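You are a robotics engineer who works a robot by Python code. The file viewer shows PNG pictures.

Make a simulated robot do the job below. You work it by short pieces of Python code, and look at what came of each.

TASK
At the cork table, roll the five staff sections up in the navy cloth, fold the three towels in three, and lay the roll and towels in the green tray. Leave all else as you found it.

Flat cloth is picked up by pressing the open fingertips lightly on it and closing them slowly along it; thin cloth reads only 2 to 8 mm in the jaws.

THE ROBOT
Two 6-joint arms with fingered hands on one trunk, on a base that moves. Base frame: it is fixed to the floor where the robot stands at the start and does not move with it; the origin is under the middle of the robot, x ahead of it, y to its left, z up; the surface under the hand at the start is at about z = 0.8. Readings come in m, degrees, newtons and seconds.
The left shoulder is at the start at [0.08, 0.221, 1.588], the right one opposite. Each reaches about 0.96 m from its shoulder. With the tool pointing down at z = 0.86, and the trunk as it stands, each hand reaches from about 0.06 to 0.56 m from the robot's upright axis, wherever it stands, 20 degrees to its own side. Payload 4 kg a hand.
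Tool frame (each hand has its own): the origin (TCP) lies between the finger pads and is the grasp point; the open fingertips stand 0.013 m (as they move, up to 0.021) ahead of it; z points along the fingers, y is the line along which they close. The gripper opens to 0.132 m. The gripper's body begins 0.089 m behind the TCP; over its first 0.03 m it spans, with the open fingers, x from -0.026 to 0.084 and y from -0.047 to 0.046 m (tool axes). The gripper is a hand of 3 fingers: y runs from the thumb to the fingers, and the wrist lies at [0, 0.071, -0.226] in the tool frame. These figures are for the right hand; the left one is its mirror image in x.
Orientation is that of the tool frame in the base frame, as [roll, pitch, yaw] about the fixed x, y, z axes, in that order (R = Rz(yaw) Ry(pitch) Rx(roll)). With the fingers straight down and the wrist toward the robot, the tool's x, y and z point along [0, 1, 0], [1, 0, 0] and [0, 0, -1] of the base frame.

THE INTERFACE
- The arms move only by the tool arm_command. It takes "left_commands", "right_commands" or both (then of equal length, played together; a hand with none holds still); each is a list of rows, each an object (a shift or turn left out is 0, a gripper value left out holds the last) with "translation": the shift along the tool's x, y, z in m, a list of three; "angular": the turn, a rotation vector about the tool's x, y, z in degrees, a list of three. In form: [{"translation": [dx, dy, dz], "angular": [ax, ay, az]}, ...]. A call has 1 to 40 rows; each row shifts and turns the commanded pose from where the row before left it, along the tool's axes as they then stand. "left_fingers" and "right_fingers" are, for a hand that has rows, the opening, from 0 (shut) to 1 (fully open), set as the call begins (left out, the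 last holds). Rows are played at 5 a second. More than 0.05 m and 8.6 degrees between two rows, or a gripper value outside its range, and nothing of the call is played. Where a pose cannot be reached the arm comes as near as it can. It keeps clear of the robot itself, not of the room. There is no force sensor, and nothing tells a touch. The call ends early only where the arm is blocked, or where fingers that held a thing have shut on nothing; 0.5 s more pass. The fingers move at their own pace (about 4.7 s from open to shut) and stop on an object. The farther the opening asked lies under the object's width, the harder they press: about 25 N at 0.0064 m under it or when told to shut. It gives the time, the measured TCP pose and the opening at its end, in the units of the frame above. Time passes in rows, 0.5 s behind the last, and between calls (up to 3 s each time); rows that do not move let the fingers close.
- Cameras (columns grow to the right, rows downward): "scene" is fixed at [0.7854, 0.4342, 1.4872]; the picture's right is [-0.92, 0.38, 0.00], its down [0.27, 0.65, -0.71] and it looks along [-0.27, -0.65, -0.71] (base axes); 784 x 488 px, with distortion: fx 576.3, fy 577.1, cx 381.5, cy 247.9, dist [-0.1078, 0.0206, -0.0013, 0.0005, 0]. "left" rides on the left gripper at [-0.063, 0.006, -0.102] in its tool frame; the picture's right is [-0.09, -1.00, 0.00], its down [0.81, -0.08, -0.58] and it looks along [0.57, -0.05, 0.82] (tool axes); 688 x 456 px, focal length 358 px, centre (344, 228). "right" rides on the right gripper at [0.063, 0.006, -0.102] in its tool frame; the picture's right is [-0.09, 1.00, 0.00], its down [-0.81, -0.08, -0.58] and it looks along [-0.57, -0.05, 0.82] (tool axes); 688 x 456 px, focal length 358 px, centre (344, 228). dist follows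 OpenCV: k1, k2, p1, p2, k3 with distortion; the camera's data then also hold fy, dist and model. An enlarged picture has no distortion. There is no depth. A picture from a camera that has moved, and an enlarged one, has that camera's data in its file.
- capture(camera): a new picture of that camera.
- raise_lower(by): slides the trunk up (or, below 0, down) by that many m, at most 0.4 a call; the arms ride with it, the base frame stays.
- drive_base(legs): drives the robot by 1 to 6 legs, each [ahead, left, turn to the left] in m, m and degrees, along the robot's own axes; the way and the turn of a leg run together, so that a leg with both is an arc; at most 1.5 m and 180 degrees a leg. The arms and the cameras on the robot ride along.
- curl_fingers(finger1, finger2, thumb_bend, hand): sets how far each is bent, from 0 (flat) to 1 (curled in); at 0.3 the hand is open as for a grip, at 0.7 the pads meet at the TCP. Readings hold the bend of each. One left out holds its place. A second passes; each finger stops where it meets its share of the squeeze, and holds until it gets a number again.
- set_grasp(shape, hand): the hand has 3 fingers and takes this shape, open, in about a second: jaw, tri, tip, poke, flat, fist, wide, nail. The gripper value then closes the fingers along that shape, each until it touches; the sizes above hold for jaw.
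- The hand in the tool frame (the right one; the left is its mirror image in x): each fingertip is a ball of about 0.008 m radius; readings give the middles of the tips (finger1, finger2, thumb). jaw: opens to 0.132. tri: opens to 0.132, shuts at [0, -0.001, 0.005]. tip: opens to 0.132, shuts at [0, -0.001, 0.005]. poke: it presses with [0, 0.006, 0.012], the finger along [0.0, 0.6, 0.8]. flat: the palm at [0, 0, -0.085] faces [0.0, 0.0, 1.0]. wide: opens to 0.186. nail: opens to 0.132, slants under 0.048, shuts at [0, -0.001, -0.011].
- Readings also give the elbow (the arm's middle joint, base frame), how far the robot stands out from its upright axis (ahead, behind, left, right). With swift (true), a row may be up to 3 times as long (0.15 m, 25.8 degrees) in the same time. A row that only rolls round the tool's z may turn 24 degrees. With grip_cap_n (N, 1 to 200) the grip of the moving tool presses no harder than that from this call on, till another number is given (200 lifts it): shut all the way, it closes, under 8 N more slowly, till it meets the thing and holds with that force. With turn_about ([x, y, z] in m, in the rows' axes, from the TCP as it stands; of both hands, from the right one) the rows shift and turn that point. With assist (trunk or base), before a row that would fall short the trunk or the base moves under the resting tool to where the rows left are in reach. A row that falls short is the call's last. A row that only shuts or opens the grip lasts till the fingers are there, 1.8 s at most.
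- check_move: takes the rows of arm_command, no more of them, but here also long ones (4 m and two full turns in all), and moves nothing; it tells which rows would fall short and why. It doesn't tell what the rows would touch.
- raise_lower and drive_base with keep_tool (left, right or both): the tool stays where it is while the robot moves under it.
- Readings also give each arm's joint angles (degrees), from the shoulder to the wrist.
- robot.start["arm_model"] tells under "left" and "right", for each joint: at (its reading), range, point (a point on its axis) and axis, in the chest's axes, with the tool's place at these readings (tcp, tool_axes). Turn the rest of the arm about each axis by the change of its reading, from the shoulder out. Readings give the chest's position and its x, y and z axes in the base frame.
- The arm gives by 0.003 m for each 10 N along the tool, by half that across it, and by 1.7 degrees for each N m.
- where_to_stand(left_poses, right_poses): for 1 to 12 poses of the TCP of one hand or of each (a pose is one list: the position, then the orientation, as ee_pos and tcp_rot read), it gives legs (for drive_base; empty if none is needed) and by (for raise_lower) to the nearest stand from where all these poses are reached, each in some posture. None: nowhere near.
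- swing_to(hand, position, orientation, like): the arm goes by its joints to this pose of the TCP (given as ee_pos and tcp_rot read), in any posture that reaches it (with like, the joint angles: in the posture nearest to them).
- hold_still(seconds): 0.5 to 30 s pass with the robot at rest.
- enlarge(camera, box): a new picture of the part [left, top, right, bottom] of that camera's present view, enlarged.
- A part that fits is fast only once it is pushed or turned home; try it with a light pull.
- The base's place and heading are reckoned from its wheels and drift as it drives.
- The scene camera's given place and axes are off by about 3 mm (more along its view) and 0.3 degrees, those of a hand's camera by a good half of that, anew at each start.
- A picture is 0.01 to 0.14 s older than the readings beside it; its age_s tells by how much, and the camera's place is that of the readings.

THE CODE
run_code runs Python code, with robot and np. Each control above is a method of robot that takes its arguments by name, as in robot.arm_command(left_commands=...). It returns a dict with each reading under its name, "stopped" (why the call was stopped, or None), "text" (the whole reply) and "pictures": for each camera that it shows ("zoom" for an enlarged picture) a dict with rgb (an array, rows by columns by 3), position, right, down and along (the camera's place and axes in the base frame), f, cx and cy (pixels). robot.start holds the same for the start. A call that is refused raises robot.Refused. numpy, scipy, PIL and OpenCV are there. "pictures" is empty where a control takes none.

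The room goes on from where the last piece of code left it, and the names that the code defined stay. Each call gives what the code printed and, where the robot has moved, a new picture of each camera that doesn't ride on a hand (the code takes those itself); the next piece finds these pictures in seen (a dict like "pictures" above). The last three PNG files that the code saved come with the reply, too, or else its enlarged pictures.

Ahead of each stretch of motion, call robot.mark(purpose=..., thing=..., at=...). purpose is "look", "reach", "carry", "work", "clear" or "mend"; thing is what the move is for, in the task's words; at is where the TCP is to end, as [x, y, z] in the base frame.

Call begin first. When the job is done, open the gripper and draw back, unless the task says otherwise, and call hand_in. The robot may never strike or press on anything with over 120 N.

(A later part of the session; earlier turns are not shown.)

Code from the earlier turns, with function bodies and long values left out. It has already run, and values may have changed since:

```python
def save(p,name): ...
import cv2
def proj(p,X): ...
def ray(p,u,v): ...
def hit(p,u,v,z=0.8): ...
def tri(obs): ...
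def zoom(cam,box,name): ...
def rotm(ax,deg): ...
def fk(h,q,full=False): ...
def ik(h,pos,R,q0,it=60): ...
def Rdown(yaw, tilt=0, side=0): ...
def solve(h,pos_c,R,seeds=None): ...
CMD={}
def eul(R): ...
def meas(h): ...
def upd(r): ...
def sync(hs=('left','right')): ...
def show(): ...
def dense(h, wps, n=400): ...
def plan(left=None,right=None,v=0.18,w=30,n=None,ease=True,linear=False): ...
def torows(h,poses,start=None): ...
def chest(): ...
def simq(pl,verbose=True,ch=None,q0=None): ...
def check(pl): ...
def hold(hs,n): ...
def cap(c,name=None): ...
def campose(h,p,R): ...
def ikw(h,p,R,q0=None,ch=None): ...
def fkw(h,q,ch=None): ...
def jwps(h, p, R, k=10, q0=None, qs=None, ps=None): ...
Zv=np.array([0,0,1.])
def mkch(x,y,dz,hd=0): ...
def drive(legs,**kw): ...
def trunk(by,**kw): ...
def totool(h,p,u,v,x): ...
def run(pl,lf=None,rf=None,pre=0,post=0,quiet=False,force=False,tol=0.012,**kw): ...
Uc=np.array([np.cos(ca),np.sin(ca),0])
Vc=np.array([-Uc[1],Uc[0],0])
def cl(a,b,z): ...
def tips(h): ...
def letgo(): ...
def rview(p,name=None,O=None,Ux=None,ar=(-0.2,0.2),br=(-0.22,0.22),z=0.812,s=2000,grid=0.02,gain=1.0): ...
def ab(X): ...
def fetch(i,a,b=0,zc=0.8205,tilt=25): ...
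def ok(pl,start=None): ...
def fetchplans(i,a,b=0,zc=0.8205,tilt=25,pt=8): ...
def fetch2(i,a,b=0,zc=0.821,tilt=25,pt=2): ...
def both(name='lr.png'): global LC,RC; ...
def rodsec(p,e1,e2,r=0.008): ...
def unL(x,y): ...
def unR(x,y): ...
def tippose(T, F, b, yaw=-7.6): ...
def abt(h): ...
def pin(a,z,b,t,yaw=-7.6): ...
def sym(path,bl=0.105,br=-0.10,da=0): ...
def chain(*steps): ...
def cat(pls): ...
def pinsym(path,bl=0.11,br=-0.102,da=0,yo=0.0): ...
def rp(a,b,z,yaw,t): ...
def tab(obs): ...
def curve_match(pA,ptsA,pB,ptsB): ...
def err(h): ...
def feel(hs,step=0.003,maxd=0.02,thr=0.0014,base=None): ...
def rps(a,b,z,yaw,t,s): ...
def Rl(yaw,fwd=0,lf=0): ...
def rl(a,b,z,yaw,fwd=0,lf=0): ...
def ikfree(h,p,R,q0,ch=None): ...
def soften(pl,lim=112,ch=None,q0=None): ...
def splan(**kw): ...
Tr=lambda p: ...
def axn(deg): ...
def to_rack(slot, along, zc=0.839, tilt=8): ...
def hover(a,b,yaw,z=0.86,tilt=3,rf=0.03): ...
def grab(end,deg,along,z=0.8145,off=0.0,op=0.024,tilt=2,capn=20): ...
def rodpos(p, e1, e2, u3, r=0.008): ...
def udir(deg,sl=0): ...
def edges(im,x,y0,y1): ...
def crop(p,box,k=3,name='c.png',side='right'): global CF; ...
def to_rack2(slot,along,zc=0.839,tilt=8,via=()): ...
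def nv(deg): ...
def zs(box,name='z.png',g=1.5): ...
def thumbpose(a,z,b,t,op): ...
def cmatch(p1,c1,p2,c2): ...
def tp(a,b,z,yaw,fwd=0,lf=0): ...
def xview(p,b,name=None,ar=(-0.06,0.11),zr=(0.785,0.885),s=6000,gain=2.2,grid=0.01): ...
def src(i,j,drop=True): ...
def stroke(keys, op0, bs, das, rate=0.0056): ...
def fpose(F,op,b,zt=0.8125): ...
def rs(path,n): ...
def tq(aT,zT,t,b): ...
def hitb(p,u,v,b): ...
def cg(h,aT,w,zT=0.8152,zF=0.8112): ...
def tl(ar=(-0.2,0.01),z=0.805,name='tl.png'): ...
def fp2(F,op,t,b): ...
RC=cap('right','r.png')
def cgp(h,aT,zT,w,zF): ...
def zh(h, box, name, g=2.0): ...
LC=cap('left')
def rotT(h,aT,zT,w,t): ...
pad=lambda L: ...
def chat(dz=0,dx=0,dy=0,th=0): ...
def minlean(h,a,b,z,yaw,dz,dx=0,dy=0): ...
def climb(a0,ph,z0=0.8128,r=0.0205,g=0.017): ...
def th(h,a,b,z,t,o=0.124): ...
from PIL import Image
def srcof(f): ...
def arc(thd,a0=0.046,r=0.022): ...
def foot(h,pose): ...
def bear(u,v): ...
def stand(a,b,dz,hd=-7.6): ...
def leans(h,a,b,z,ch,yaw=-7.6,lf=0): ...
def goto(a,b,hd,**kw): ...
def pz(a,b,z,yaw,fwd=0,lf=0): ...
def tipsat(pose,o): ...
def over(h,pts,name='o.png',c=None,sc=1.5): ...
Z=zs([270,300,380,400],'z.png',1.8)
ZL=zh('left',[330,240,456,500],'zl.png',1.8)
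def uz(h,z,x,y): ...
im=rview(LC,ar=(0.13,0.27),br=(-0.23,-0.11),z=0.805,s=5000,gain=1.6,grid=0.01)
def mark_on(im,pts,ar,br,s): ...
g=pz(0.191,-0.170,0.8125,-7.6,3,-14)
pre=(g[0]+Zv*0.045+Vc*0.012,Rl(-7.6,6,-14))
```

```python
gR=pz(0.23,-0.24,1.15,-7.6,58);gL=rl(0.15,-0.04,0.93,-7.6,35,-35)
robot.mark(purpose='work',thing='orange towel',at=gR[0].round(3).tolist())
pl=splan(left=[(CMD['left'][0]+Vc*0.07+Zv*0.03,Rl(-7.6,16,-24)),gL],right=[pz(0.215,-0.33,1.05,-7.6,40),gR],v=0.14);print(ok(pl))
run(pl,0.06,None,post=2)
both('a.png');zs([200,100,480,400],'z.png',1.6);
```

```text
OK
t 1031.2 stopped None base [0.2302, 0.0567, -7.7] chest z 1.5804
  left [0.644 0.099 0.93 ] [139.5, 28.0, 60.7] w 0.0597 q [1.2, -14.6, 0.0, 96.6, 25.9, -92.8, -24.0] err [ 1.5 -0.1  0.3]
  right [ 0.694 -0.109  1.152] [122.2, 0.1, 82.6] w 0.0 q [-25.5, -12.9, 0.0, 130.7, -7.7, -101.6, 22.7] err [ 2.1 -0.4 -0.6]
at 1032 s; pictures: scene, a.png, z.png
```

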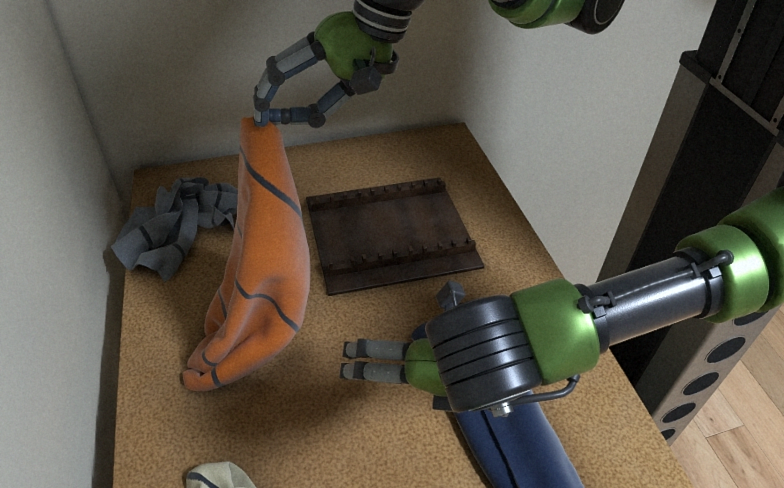

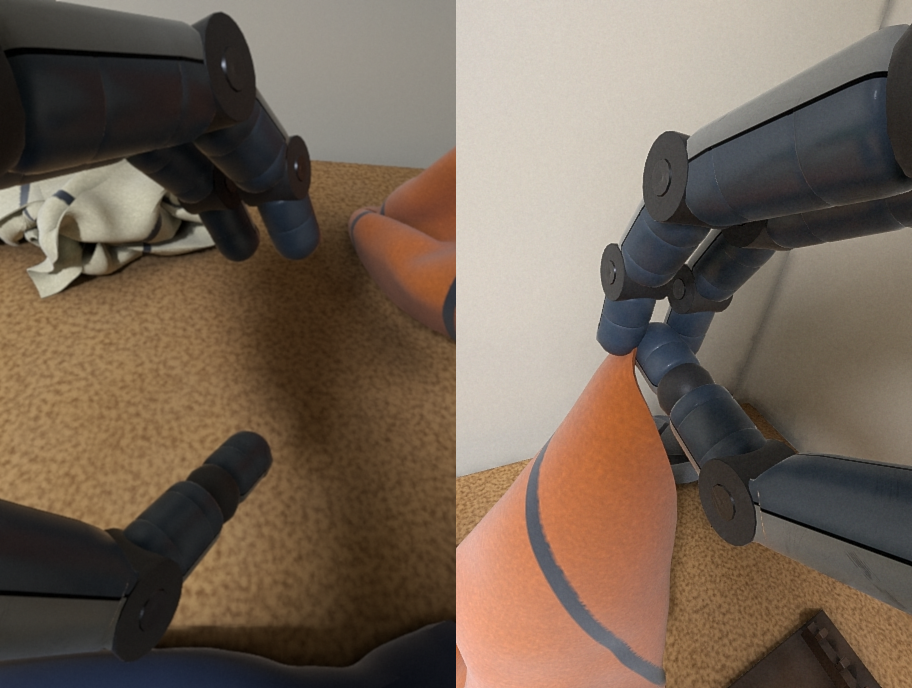

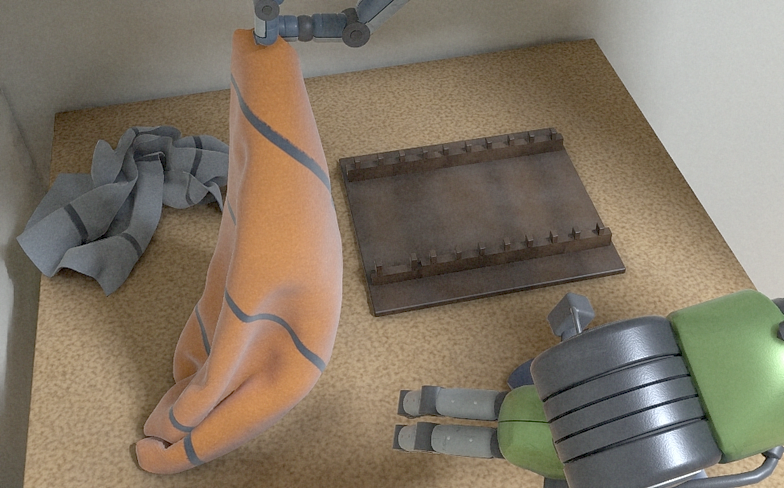

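```python
tgt=[cl(0.22,-0.27,0.9),cl(0.22,-0.32,0.88),cl(0.22,-0.24,1.05),cl(0.3,-0.2,0.81)]
def Rg(dirn,roll):
    # tool z along dirn (a,b,z comps); roll 0 = fingers on top/far
    z=dirn[0]*Uc+dirn[1]*Vc+dirn[2]*Zv;z=z/np.linalg.norm(z)
    y=Zv-z*z[2];y=y/np.linalg.norm(y);x=np.cross(y,z)
    return rotm(z,roll)@np.stack([x,y,z],1)
def upx(h,uv): 
    uv=np.asarray(uv);return np.stack([455-uv[...,1],uv[...,0]],-1) if h=='left' else np.stack([uv[...,1],687-uv[...,0]],-1)
for pose in [(cl(0.08,-0.24,0.93),Rg((1,-0.3,-0.7),0)),(cl(0.08,-0.24,0.93),Rg((1,-0.45,-0.7),0)),(cl(0.08,-0.26,0.93),Rg((1,-0.3,-0.6),-60)),(cl(0.08,-0.26,0.93),Rg((1,-0.3,-0.6),60))]:
    c=campose('left',*pose);q,e=ikw('left',pose[0],pose[1],None,chest())
    print(ab(c['position']).round(2),upx('left',proj(c,np.array(tgt))).round().tolist(),round(e,3),q.round(),ok(splan(left=[pose]))[:200])
print(meas('left')[1].round(2),Rg((1,-0.3,-0.7),0).round(2))
```

```text
[-0.02 -0.28  0.99] [[348.0, 259.0], [434.0, 277.0], [255.0, -28.0], [284.0, 324.0]] 0.0 [-68. -10.   0.  91. -13. -71.  54.] OK
[-0.02 -0.26  0.99] [[320.0, 267.0], [399.0, 281.0], [223.0, -4.0], [256.0, 335.0]] 0.0 [-66. -12.   0.  93. -12. -68.  45.] OK
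[ 0.01 -0.27  1.03] [[402.0, 268.0], [427.0, 347.0], [795.0, -156.0], [323.0, 232.0]] 0.0 [-66. -15.   0.  88.  -3. -25.  93.] OK
[-0.04 -0.26  0.94] [[284.0, 345.0], [343.0, 299.0], [85.0, 277.0], [317.0, 451.0]] 0.0 [-79.   1.   0.  73. -45. -94.  26.] OK
[[ 0.43  0.81  0.39]
 [ 0.77 -0.11 -0.63]
 [-0.47  0.57 -0.67]] [[ 0.41  0.51  0.76]
 [ 0.91 -0.23 -0.34]
 [-0.    0.83 -0.56]]
at 1035 s; pictures: scene
```

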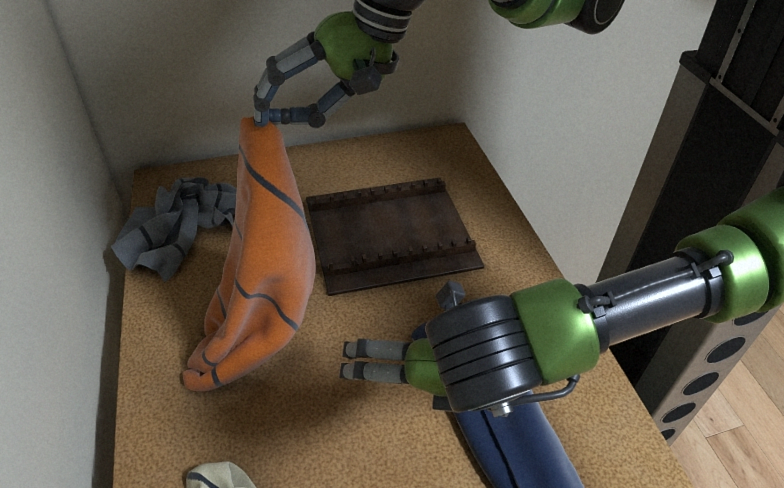

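```python
p0,R0=CMD['right']
gR=(cl(0.25,-0.29,1.17),rotm([0,0,1],-75)@R0)
gL=(cl(0.11,-0.10,0.94),Rg((1,-0.9,-0.9),0))
robot.mark(purpose='work',thing='orange towel',at=gR[0].round(3).tolist())
pl=splan(left=[gL],right=[gR],v=0.14,w=32);print(ok(pl));simq(pl)
run(pl,post=3)
both('a.png');zs([160,100,440,400],'z.png',1.6);
```

```text
OK
left n 15 maxerr 0.0002@1 qmin [-26. -26.   0.  96.   5. -92. -25.] qmax [  1. -15.   0. 105.  26. -63. -18.] maxstep 3.0 end elbow/wrist [[0.23, 0.34, 1.23], [0.5, 0.16, 1.12]]
right n 15 maxerr 0.0002@13 qmin [ -33.  -13.    0.  112.  -21. -112.   24.] qmax [ -26.    8.    0.  130.   -8. -102.   94.] maxstep 7.0 end elbow/wrist [[0.36, -0.14, 1.21], [0.65, -0.02, 1.35]]
t 1038.7 stopped None base [0.2302, 0.0567, -7.7] chest z 1.5804
  left [0.597 0.046 0.94 ] [123.9, 0.3, 40.2] w 0.0597 q [-25.3, -26.8, 0.0, 105.5, 5.5, -63.4, -18.7] err [ 1.2  1.  -0.2]
  right [ 0.712 -0.161  1.169] [122.6, -9.4, 10.5] w 0.0 q [-30.2, 7.7, 0.0, 111.6, -20.5, -112.5, 94.5] err [ 2.6  0.3 -1.2]
at 1039 s; pictures: scene, a.png, z.png
```

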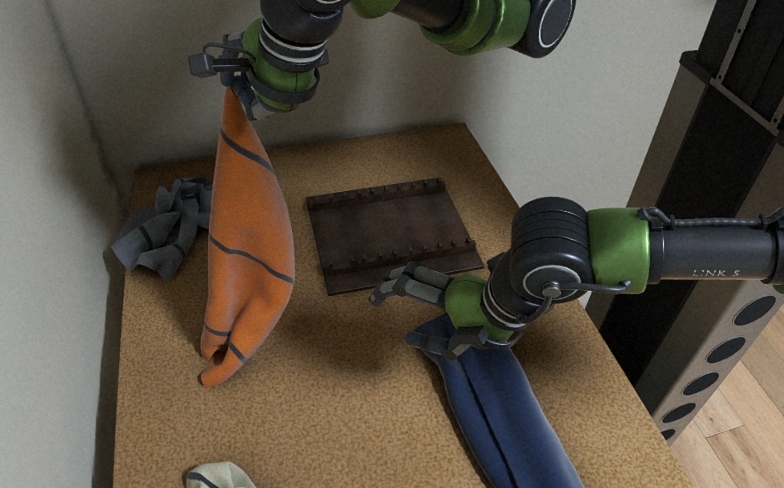

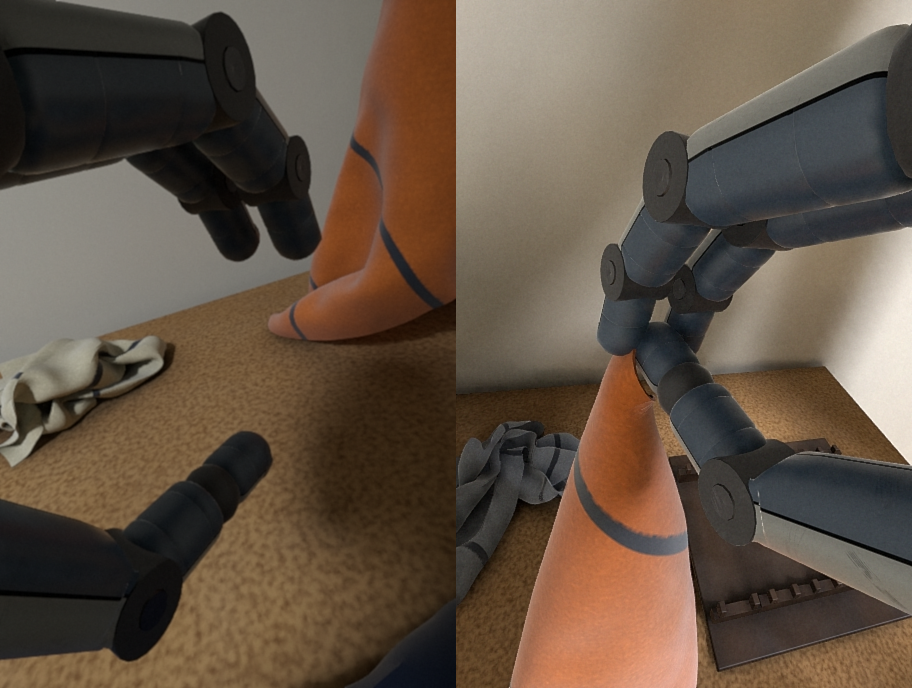

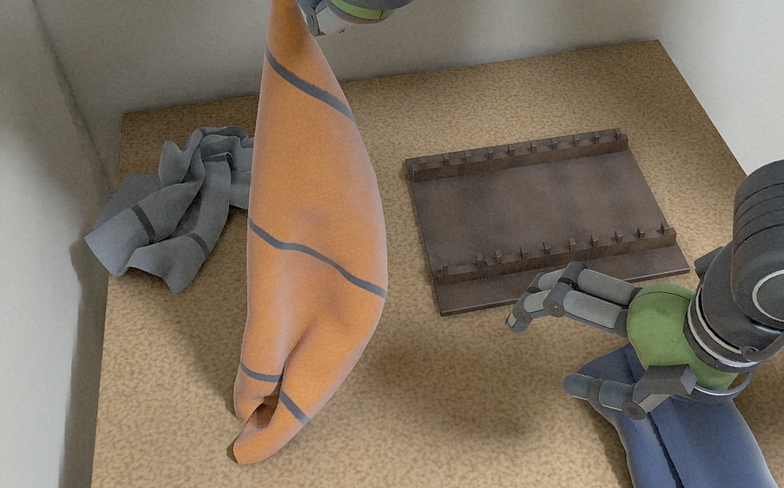

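```python
gR=pz(0.31,-0.14,1.25,-7.6-15,66)
gL=(cl(0.14,-0.21,0.97),Rg((1,-0.25,-0.5),0))
robot.mark(purpose='reach',thing='orange towel',at=gL[0].round(3).tolist())
pl=splan(left=[gL],right=[gR],v=0.14,w=32);print(ok(pl));r=simq(pl)
def segd(p1,q1,p2,q2):
    t=np.linspace(0,1,12)[:,None];A=p1+t*(q1-p1);B=p2+t*(q2-p2);return np.linalg.norm(A[:,None]-B[None],axis=2).min()
def armgap(pl,ch=None):
    r=simq({h:(pl[h] if h in pl else [CMD[h]]*len(next(iter(pl.values())))) for h in('left','right')},False,ch);out=[]
    for i in range(len(r['left'][0])):
        sg={h:[(r[h][2][i][0],r[h][2][i][1]),(r[h][2][i][1],(pl[h][i] if h in pl else CMD[h])[0]-0.1*(pl[h][i] if h in pl else CMD[h])[1][:,2])] for h in r}
        out.append(min(segd(*a,*b) for a in sg['left'] for b in sg['right']))
    return np.round(min(out),3)
print(armgap(pl))
```

```text
OK
left n 13 maxerr 0.0000@12 qmin [-60. -26.   0.  96. -18. -68. -16.] qmax [-27. -12.   0. 105.   4. -62.  50.] maxstep 7.0 end elbow/wrist [[0.32, 0.31, 1.21], [0.45, -0.0, 1.13]]
right n 13 maxerr 0.0001@0 qmin [ -35.    5.    0.  112.  -21. -112.   40.] qmax [ -30.    7.    0.  124.   -6. -103.   93.] maxstep 6.0 end elbow/wrist [[0.35, -0.14, 1.21], [0.6, -0.01, 1.41]]
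0.169
at 1039 s; pictures: scene
```

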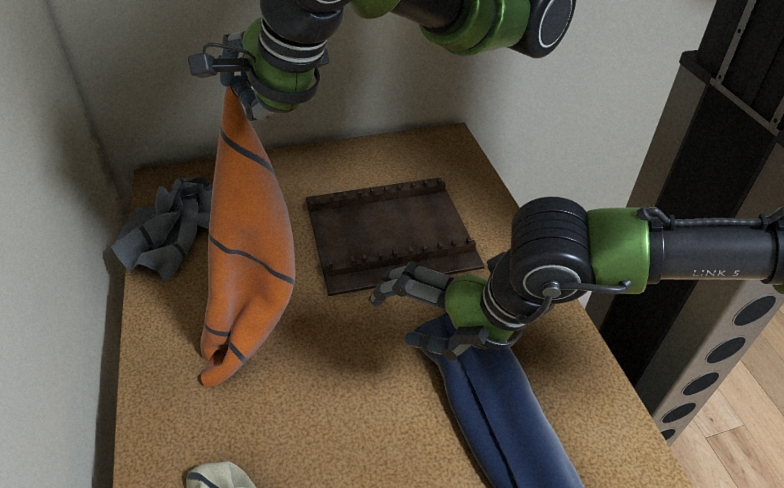

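```python
run(pl,post=3)
both('a.png');zs([130,60,450,440],'z.png',1.6);
```

```text
t 1042.9 stopped None base [0.2302, 0.0567, -7.7] chest z 1.5804
  left [ 0.612 -0.067  0.97 ] [115.8, 0.0, 68.2] w 0.0597 q [-59.7, -12.7, 0.0, 96.6, -18.5, -67.5, 50.3] err [ 1.2  0.3 -0.3]
  right [ 0.786 -0.02   1.251] [115.2, -13.6, 76.0] w 0.0 q [-33.6, 6.3, 0.0, 124.6, -6.3, -103.1, 40.0] err [ 2.   0.2 -1.2]
at 1043 s; pictures: scene, a.png, z.png
```

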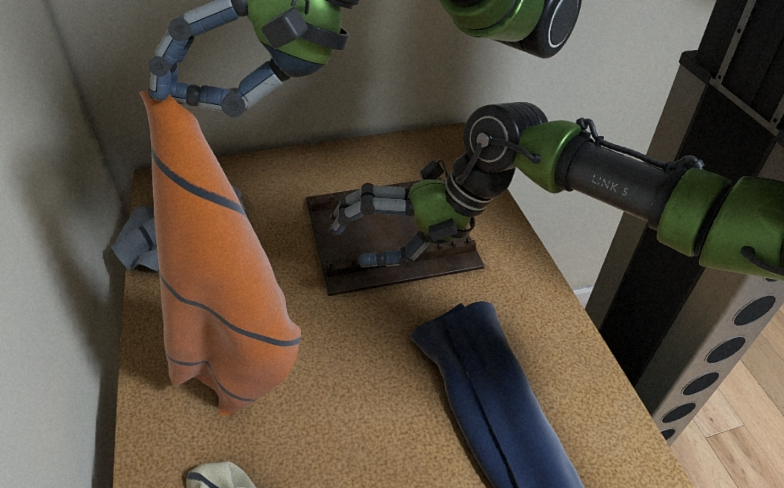

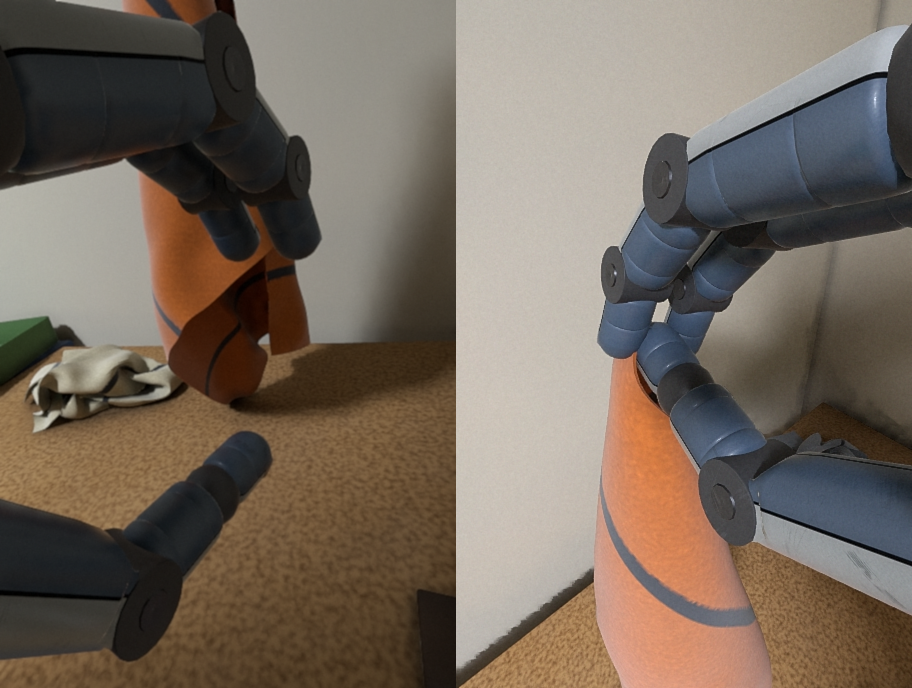

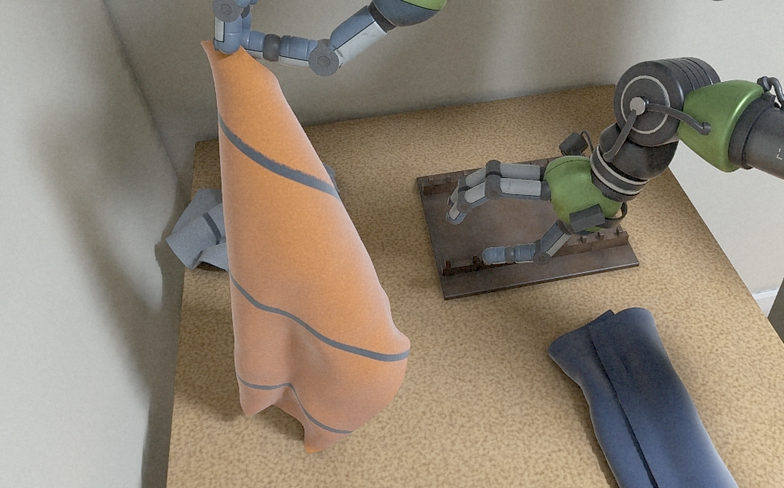

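```python
ZL=zh('left',[130,150,340,420],'zl.png',2.0);zh('left',[140,0,300,120],'zl2.png',2.0);LA=LC
```

```text
at 1046 s; pictures: zl.png, zl2.png
```

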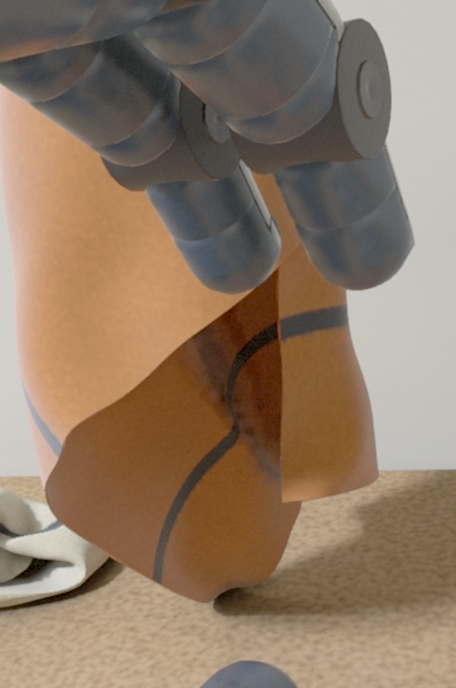

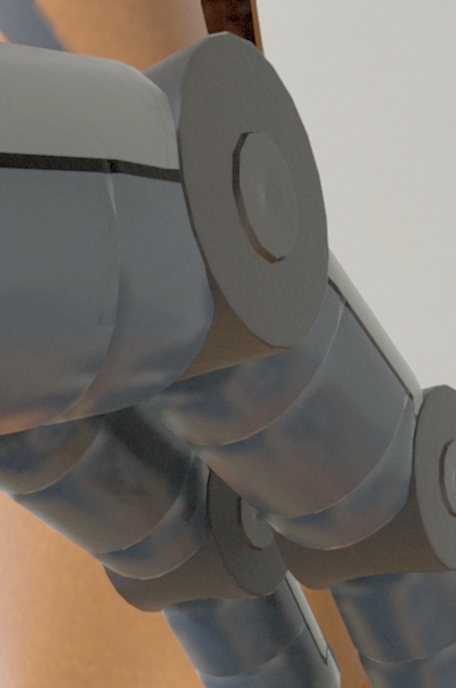

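```python
gL=(cl(0.17,-0.235,1.0),Rg((1,-0.1,-0.15),0))
pl=splan(left=[gL],v=0.1,w=20);print(ok(pl),armgap(pl));simq(pl)
robot.mark(purpose='reach',thing='orange towel',at=gL[0].round(3).tolist())
if armgap(pl)>0.15:
    run(pl,0.10,None,post=1)
    both('a.png');ZL=zh('left',[100,150,400,600],'zl.png',2.0)
```

```text
OK 0.16
left n 7 maxerr 0.0001@6 qmin [-66. -12.   0.  85. -40. -67.  51.] qmax [-60.  -6.   0.  96. -19. -62.  74.] maxstep 5.0 end elbow/wrist [[0.34, 0.27, 1.2], [0.43, -0.05, 1.1]]
t 1047.9 stopped None base [0.2302, 0.0567, -7.7] chest z 1.5804
  left [ 0.638 -0.097  1.   ] [98.8, -0.2, 76.6] w 0.1005 q [-66.0, -6.5, 0.0, 86.1, -40.1, -62.9, 73.7] err [ 1.1 -0.1 -0.2]
  right [ 0.786 -0.021  1.251] [115.1, -13.7, 76.0] w 0.0 q [-33.6, 6.3, 0.0, 124.6, -6.3, -103.1, 40.0] err [ 2.  -0.5 -1.2]
at 1048 s; pictures: scene, a.png, zl.png
```

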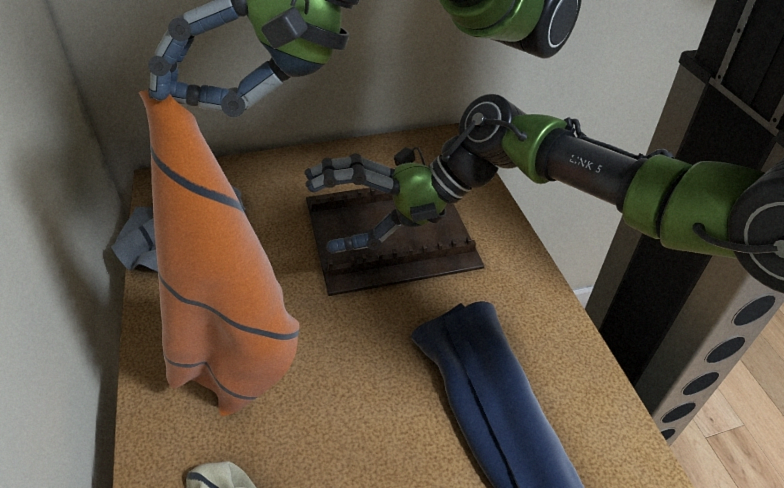

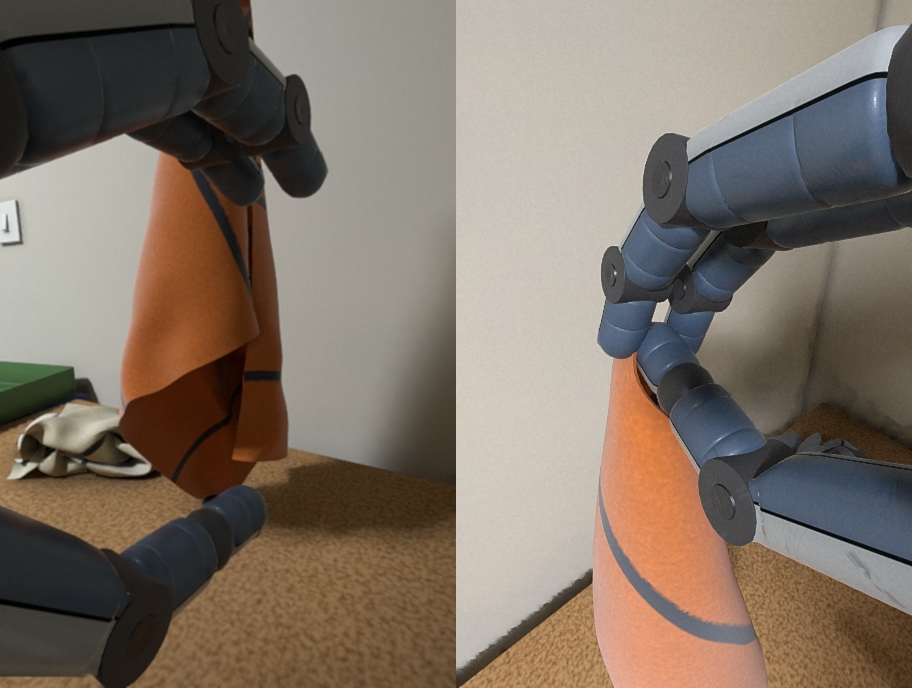

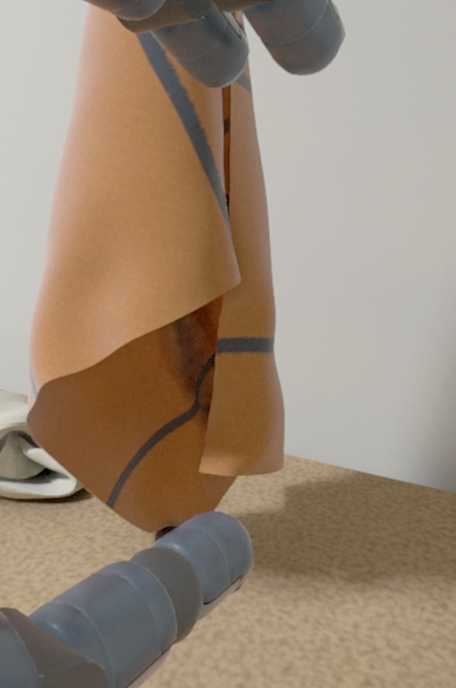

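```python
LB,ZB=LC,ZL
def zpx(box,z,h,x,y): return uz(h,z,x,y)
ZA=None
M=tab([(LA,*unL(271,356)),(ZB,*uz('left',ZB,200,471))]);print('M',M)
print('M2',tab([(LA,*unL(310,345)),(ZB,*uz('left',ZB,283,468))]))
print('fold',tab([(LA,*unL(168,352)),(LB,*unL(119,430))]))
print('stripe at far flap edge',tab([(LA,*unL(269,274)),(ZB,*uz('left',ZB,217,345))]))
Rt=tips('right').mean(0);print('R',ab(Rt),'|RM|',np.linalg.norm(ab(Rt)-M[0]))
S1=cap('scene')
print('bottom',ab(hit(S1,226,414,0.803)),ab(hit(LB,*unL(212,503),0.803)))
```

```text
M (array([ 0.255, -0.181,  0.905]), np.float64(0.0004))
M2 (array([ 0.309, -0.199,  0.886]), np.float64(0.0001))
fold (array([ 0.205, -0.133,  0.934]), np.float64(0.0004))
stripe at far flap edge (array([ 0.263, -0.186,  0.961]), np.float64(0.0004))
R [ 0.312 -0.141  1.251] |RM| 0.3524906845341606
bottom [ 0.349 -0.104  0.803] [ 0.336 -0.113  0.803]
at 1048 s; pictures: none, as the robot has not moved
```

```python
gL=(cl(0.06,-0.04,0.94),Rg((0.55,-1,-0.8),0))
gR=pz(0.10,-0.25,1.12,-7.6,60)
robot.mark(purpose='work',thing='orange towel',at=gR[0].round(3).tolist())
pl=splan(left=[(cl(0.09,-0.15,0.97),Rg((1,-0.5,-0.45),0)),gL,gL],right=[pz(0.30,-0.15,1.24,-7.6-12,66),pz(0.2,-0.2,1.17,-7.6-5,62),gR],v=0.14,w=32);print(ok(pl),armgap(pl));simq(pl)
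run(pl,0.06,None,post=2)
both('a.png');zs([180,80,500,420],'z.png',1.6);
```

```text
OK 0.163
left n 18 maxerr 0.0002@8 qmin [-66. -35.   0.  87. -39. -71. -66.] qmax [  1.  -7.   0. 109.  14. -51.  73.] maxstep 21.0 end elbow/wrist [[0.18, 0.29, 1.24], [0.5, 0.25, 1.13]]
right n 18 maxerr 0.0001@6 qmin [ -44.  -36.    0.  124.  -14. -103.   36.] qmax [-33.   6.   0. 139.  -6. -89.  42.] maxstep 4.0 end elbow/wrist [[0.13, -0.28, 1.25], [0.4, -0.08, 1.3]]
t 1052.6 stopped None base [0.2302, 0.0567, -7.7] chest z 1.5804
  left [0.555 0.111 0.94 ] [125.0, -0.1, 21.4] w 0.06 q [1.0, -31.0, 0.0, 108.4, 13.9, -70.6, -65.9] err [ 1.4 -0.1  0.1]
  right [ 0.562 -0.102  1.122] [120.4, 0.0, 82.3] w 0.0 q [-44.2, -35.4, 0.0, 139.2, -13.6, -89.5, 42.7] err [ 0.6 -0.8 -0.2]
at 1053 s; pictures: scene, a.png, z.png
```

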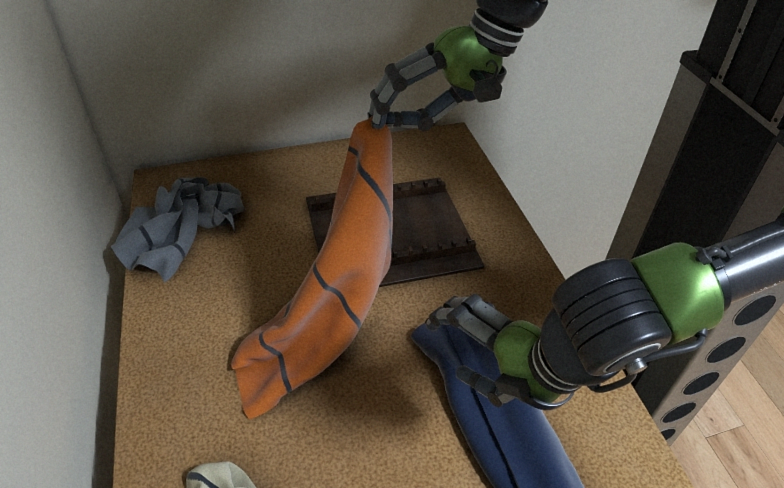

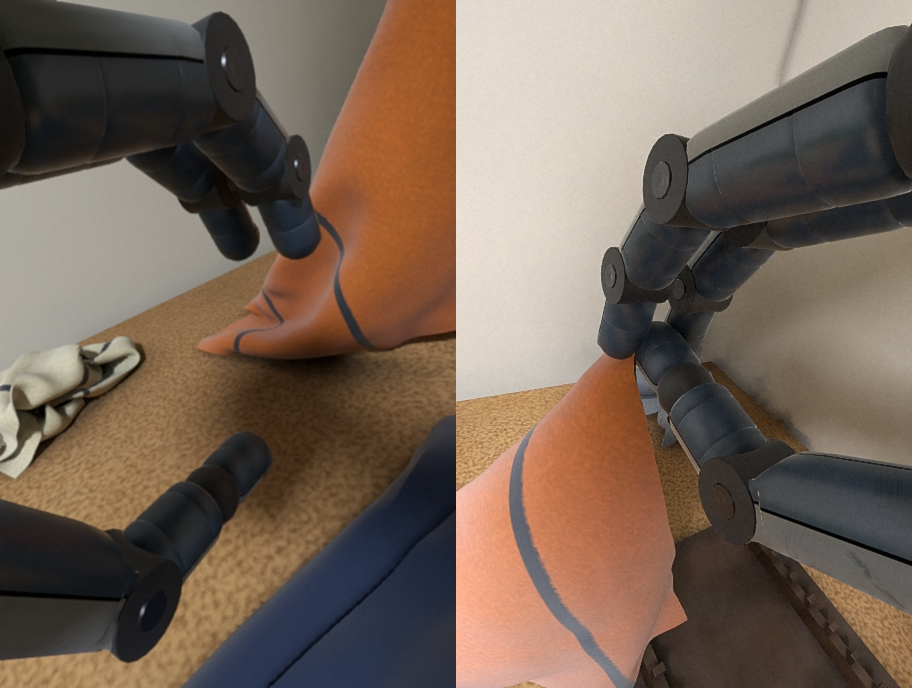

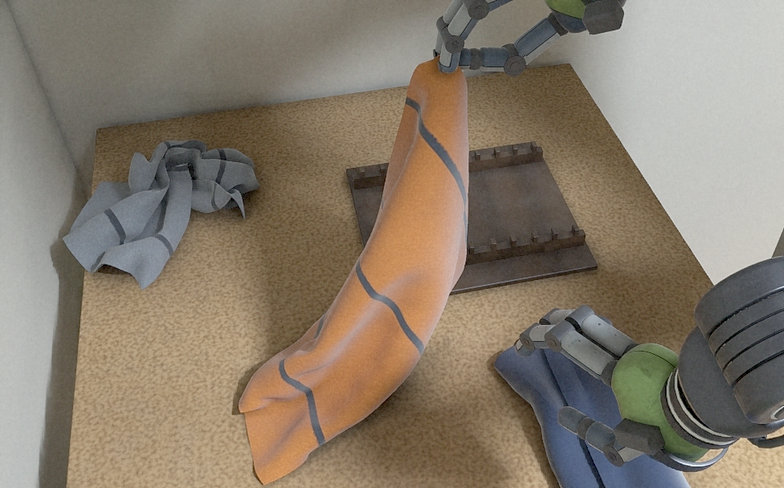

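```python
Rt=tips('right')[[0,2]].mean(0)
d=ray(RC,*unR(687,620))
for t in np.arange(0.26,0.38,0.02):
    X=RC['position']+t*d;print(ab(X).round(3),round(np.linalg.norm(X-Rt),3),proj(cap('scene') if False else S1,X).round())
zh('right',[560,480,760,688],'z.png',1.5);
```

```text
[ 0.07  -0.293  0.948] 0.184 [393. 204.]
[ 0.074 -0.301  0.93 ] 0.203 [388. 210.]
[ 0.079 -0.309  0.913] 0.221 [384. 216.]
[ 0.083 -0.317  0.895] 0.24 [379. 222.]
[ 0.088 -0.325  0.877] 0.259 [375. 228.]
[ 0.092 -0.333  0.859] 0.278 [371. 233.]
at 1054 s; pictures: z.png
```

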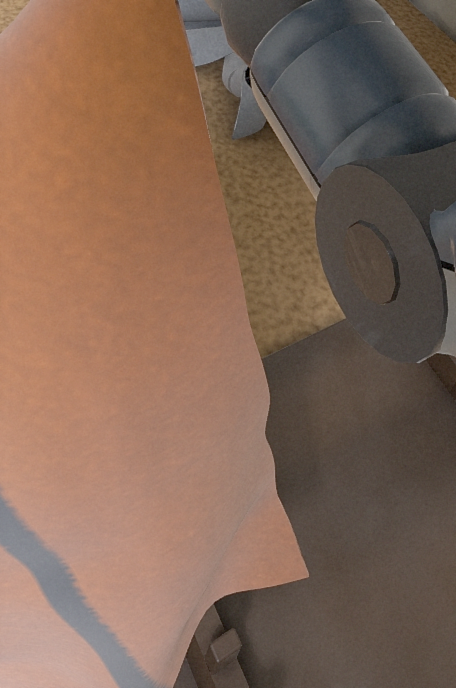

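```python
gL=(cl(0.0,0.03,0.93),Rg((1,0.0,-0.75),-70))
print(np.round([gL[1][:,1]@Uc,gL[1][:,1]@Vc,gL[1][2,1]],2),ab(campose('left',*gL)['position']).round(2))
gR=(cl(0.16,0.07,1.125),rotm([0,0,1],20)@Rl(-7.6,60))
pl=splan(left=[(cl(0.01,0.01,0.94),Rg((1,-0.5,-0.8),-40)),gL],right=[(cl(0.115,-0.15,1.125),rotm([0,0,1],6)@Rl(-7.6,60)),gR],v=0.14,w=32);print(ok(pl),armgap(pl));simq(pl);
```

```text
[0.21 0.94 0.27] [-0.05  0.01  1.04]
left hand would fall short: row 8, 9, 10, 11, 12, 13, 14, 15, 16, 17, 18, 19, 20, 21, 22 (row 8: the arm would meet the robot's body; short by 0.006 m and 6.0 degrees; the last pose is in reach with the trunk moved by -0.8 m; with assist the robot looks for a  0.238
left n 23 maxerr 0.0001@1 qmin [  1. -48.   0. 105.  14. -80. -65.] qmax [ 49. -31.   0. 110.  51. -71. -18.] maxstep 3.0 end elbow/wrist [[0.14, 0.1, 1.3], [0.35, 0.28, 1.08]]
right n 23 maxerr 0.0002@6 qmin [-63. -35.   0. 104. -15. -98.  40.] qmax [-43.   7.   0. 139. -13. -89.  45.] maxstep 4.0 end elbow/wrist [[0.32, -0.1, 1.21], [0.51, 0.17, 1.3]]
at 1054 s; pictures: scene
```

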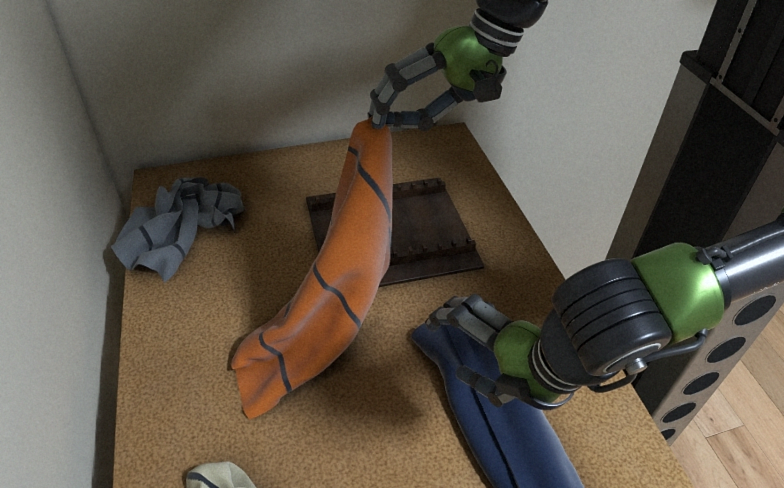

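```python
robot.mark(purpose='reach',thing='orange towel',at=gL[0].round(3).tolist())
goto(-0.375,-0.11,-7.6,keep_tool='both')
pl=splan(left=[(cl(0.01,0.01,0.94),Rg((1,-0.5,-0.8),-40)),gL],right=[(cl(0.115,-0.15,1.125),rotm([0,0,1],6)@Rl(-7.6,60)),gR],v=0.14,w=38);r=ok(pl);print(r,armgap(pl));simq(pl)
if r=='OK':
    run(pl,0.06,None,post=2)
    both('a.png');zs([180,150,520,488],'z.png',1.6)
```

```text
leg [-0.122  0.027  0.1  ]
t 1057.5 stopped None base [0.1167, 0.0997, -7.4] chest z 1.5804
  left [0.557 0.112 0.94 ] [125.1, -0.1, 21.5] w 0.06 q [-4.8, -13.1, 0.0, 96.2, 12.8, -74.9, -58.6] err [0. 0. 0.]
  right [ 0.564 -0.102  1.122] [120.5, 0.0, 82.5] w 0.0 q [-19.2, -19.2, 0.0, 129.7, -6.4, -91.8, 18.1] err [0. 0. 0.]
took 4.9 [-0.372 -0.109  0.   ]
OK 0.238
left n 21 maxerr 0.0002@1 qmin [ -7. -33.   0.  96.  13. -76. -57.] qmax [  3. -13.   0. 104.  54. -42.  25.] maxstep 6.0 end elbow/wrist [[0.05, 0.35, 1.25], [0.35, 0.28, 1.08]]
right n 21 maxerr 0.0002@5 qmin [-48. -19.   0.  95.  -9. -94.  17.] qmax [-19.  14.   0. 129.  -6. -91.  27.] maxstep 4.0 end elbow/wrist [[0.26, -0.05, 1.23], [0.51, 0.17, 1.3]]
t 1063.3 stopped None base [0.1167, 0.0997, -7.4] chest z 1.5804
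  left [0.503 0.189 0.93 ] [155.5, 48.6, 141.1] w 0.06 q [-6.5, -33.7, 0.0, 102.0, 54.3, -42.2, 24.6] err [-0.9  0.5  0.5]
  right [0.667 0.208 1.125] [120.2, 0.0, 102.6] w 0.0 q [-48.8, 13.4, 0.0, 95.7, -9.4, -91.4, 27.0] err [-0.4  0.6  0.4]
at 1064 s; pictures: scene, a.png, z.png
```

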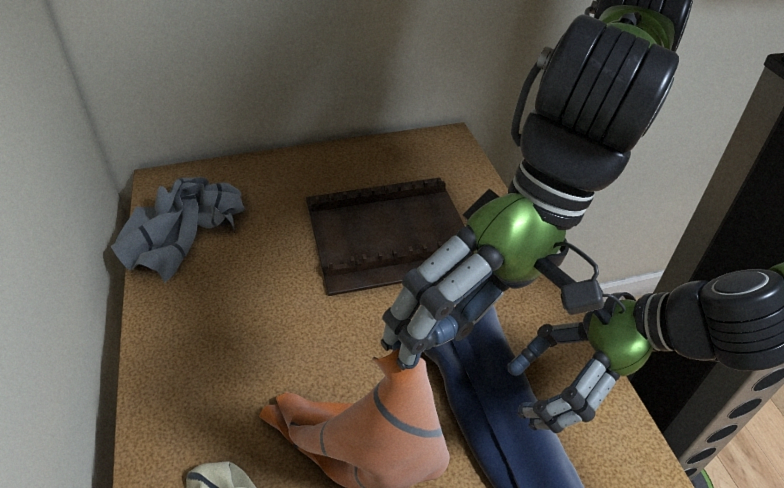

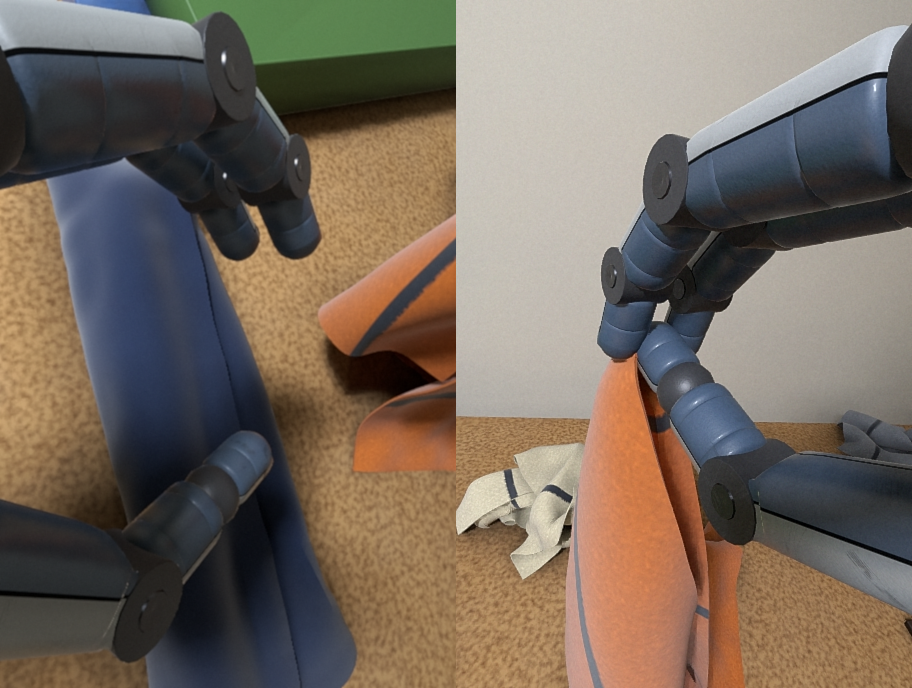

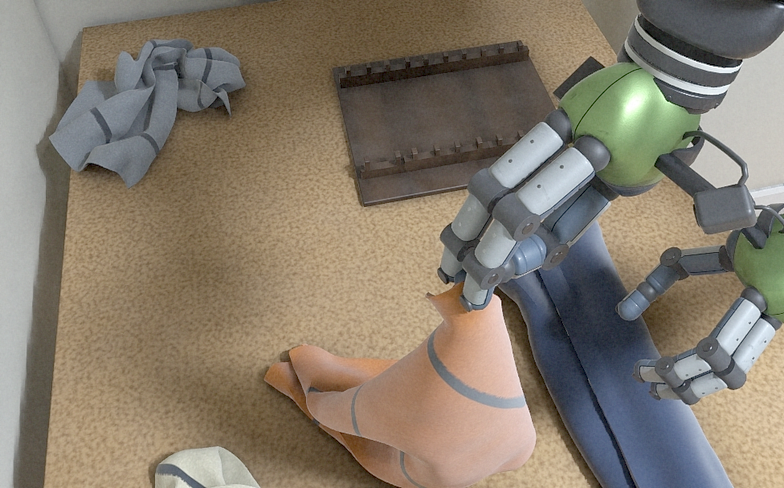

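```python
ZL=zh('left',[290,200,456,490],'zl.png',1.6);ZR=zh('right',[600,480,780,688],'zr.png',1.6)
Rt=tips('right')[[0,2]].mean(0);print(ab(Rt))
for nm,p in dict(tip=(320,315),stripe=(355,355),end=(440,382),M=(355,470)).items():
    d=ray(LC,*unL(*p))
    print(nm,[(ab(LC['position']+t*d).round(3).tolist(),round(np.linalg.norm(LC['position']+t*d-Rt),3),(upx('right',proj(RC,LC['position']+t*d))+[456,0]).round().tolist()) for t in(0.2,0.23,0.26,0.29)])
```

```text
[0.161 0.077 1.126]
tip [([0.065, 0.047, 0.878], np.float64(0.267), [640.0, 928.0]), ([0.081, 0.052, 0.854], np.float64(0.285), [619.0, 877.0]), ([0.098, 0.057, 0.829], np.float64(0.304), [602.0, 837.0]), ([0.115, 0.062, 0.805], np.float64(0.325), [589.0, 806.0])]
stripe [([0.076, 0.022, 0.883], np.float64(0.263), [690.0, 863.0]), ([0.094, 0.023, 0.859], np.float64(0.28), [670.0, 816.0]), ([0.113, 0.024, 0.836], np.float64(0.299), [655.0, 780.0]), ([0.131, 0.025, 0.812], np.float64(0.319), [643.0, 751.0])]
end [([0.101, 0.0, 0.907], np.float64(0.24), [727.0, 760.0]), ([0.123, -0.002, 0.886], np.float64(0.255), [709.0, 717.0]), ([0.145, -0.004, 0.866], np.float64(0.273), [696.0, 684.0]), ([0.167, -0.006, 0.846], np.float64(0.292), [685.0, 657.0])]
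M [([0.061, -0.034, 0.879], np.float64(0.288), [799.0, 876.0]), ([0.077, -0.041, 0.855], np.float64(0.307), [781.0, 831.0]), ([0.093, -0.048, 0.831], np.float64(0.328), [766.0, 796.0]), ([0.109, -0.056, 0.807], np.float64(0.35), [755.0, 768.0])]
at 1064 s; pictures: zl.png, zr.png
```

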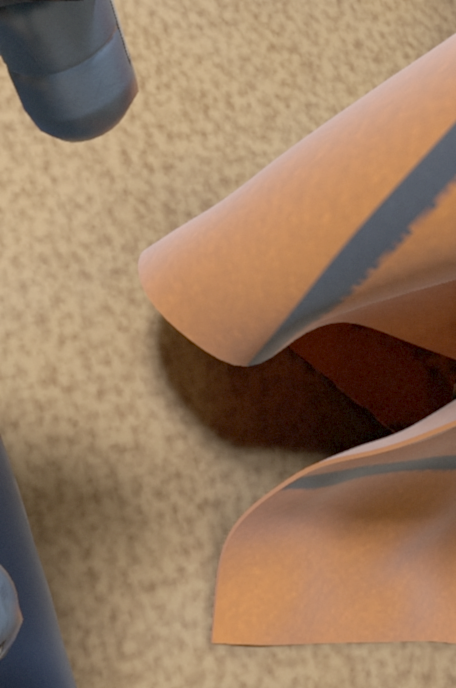

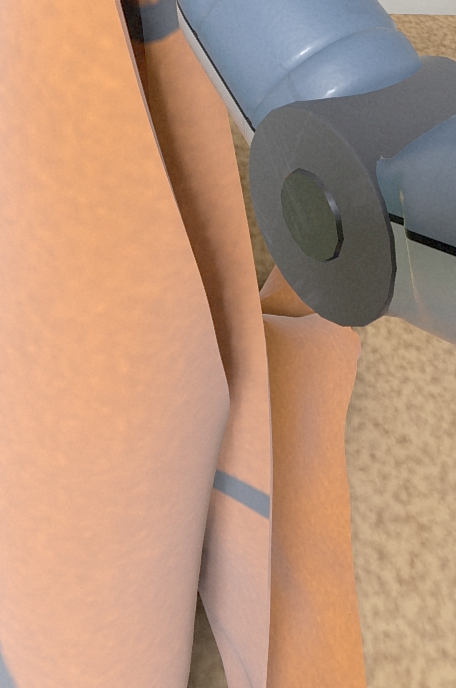

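```python
Z=zs([245,370,365,460],'z.png',1.6)
print(ab(hit(LC,*unL(355,470),0.803)),ab(hit(LC,*unL(455,469),0.803)),ab(hit(LC,*unL(361,432),0.803)))
S2=cap('scene');print(ab(hit(S2,260,415,0.803)),ab(hit(S2,275,400,0.803)))
```

```text
[ 0.112 -0.057  0.803] [ 0.203 -0.08   0.803] [ 0.125 -0.032  0.803]
[ 0.305 -0.092  0.803] [ 0.283 -0.109  0.803]
at 1064 s; pictures: z.png
```

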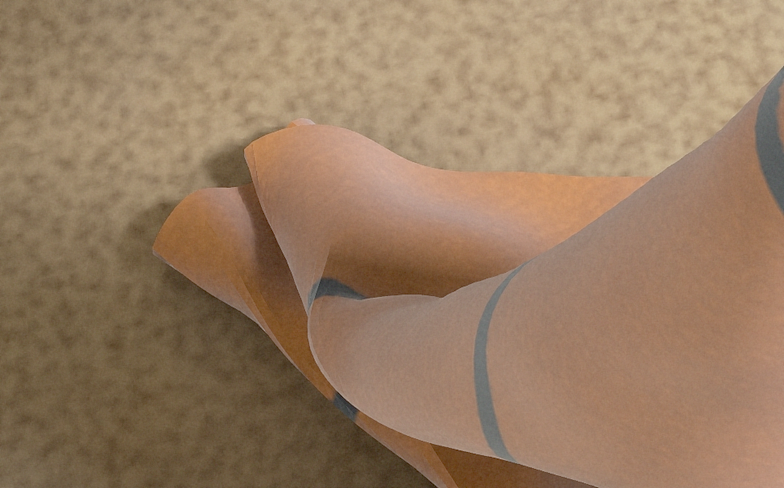

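```python
g=pz(0.128,-0.052,0.8103,-7.6+10,4,4)
pre=(g[0]+Zv*0.055-Vc*0.015-Uc*0.01,Rl(-7.6+10,8,8))
robot.mark(purpose='reach',thing='orange towel',at=g[0].round(3).tolist())
pl=splan(left=[(cl(0.04,-0.05,0.91),Rg((1,0.1,-1.6),-35)),pre],v=0.14,w=36);print(ok(pl),armgap(pl),ok(splan(left=[pre,g])));simq(pl)
run(pl,0.034,None,post=1)
both('a.png');over('left',tipsat(g,0.034))
```

```text
OK 0.081 left hand would fall short: row 9, 10, 11, 12, 13, 14, 15, 16, 17, 18 (row 9: the arm would meet the other arm; short by 0.009 m and 5.0 degrees; no clear posture reaches the last pose from here; it does with the base 0.2 m ahead and 0.0 to the left; it does w
left n 14 maxerr 0.0002@2 qmin [ -26.  -33.    0.   47.   12. -100.   29.] qmax [ -9.  24.   0. 103.  51. -42.  57.] maxstep 10.0 end elbow/wrist [[0.38, 0.21, 1.25], [0.64, 0.05, 1.1]]
t 1067.5 stopped None base [0.1167, 0.0997, -7.4] chest z 1.5804
  left [0.606 0.077 0.872] [170.7, -6.1, 93.4] w 0.034 q [-23.8, 21.7, 0.0, 50.5, 12.6, -100.8, 35.6] err [-0.8  0.1  1.3]
  right [0.667 0.207 1.125] [120.1, 0.0, 102.6] w 0.0 q [-48.9, 13.2, 0.0, 96.0, -9.5, -91.5, 27.1] err [-0.8  0.1  0.5]
at 1068 s; pictures: scene, a.png, o.png
```

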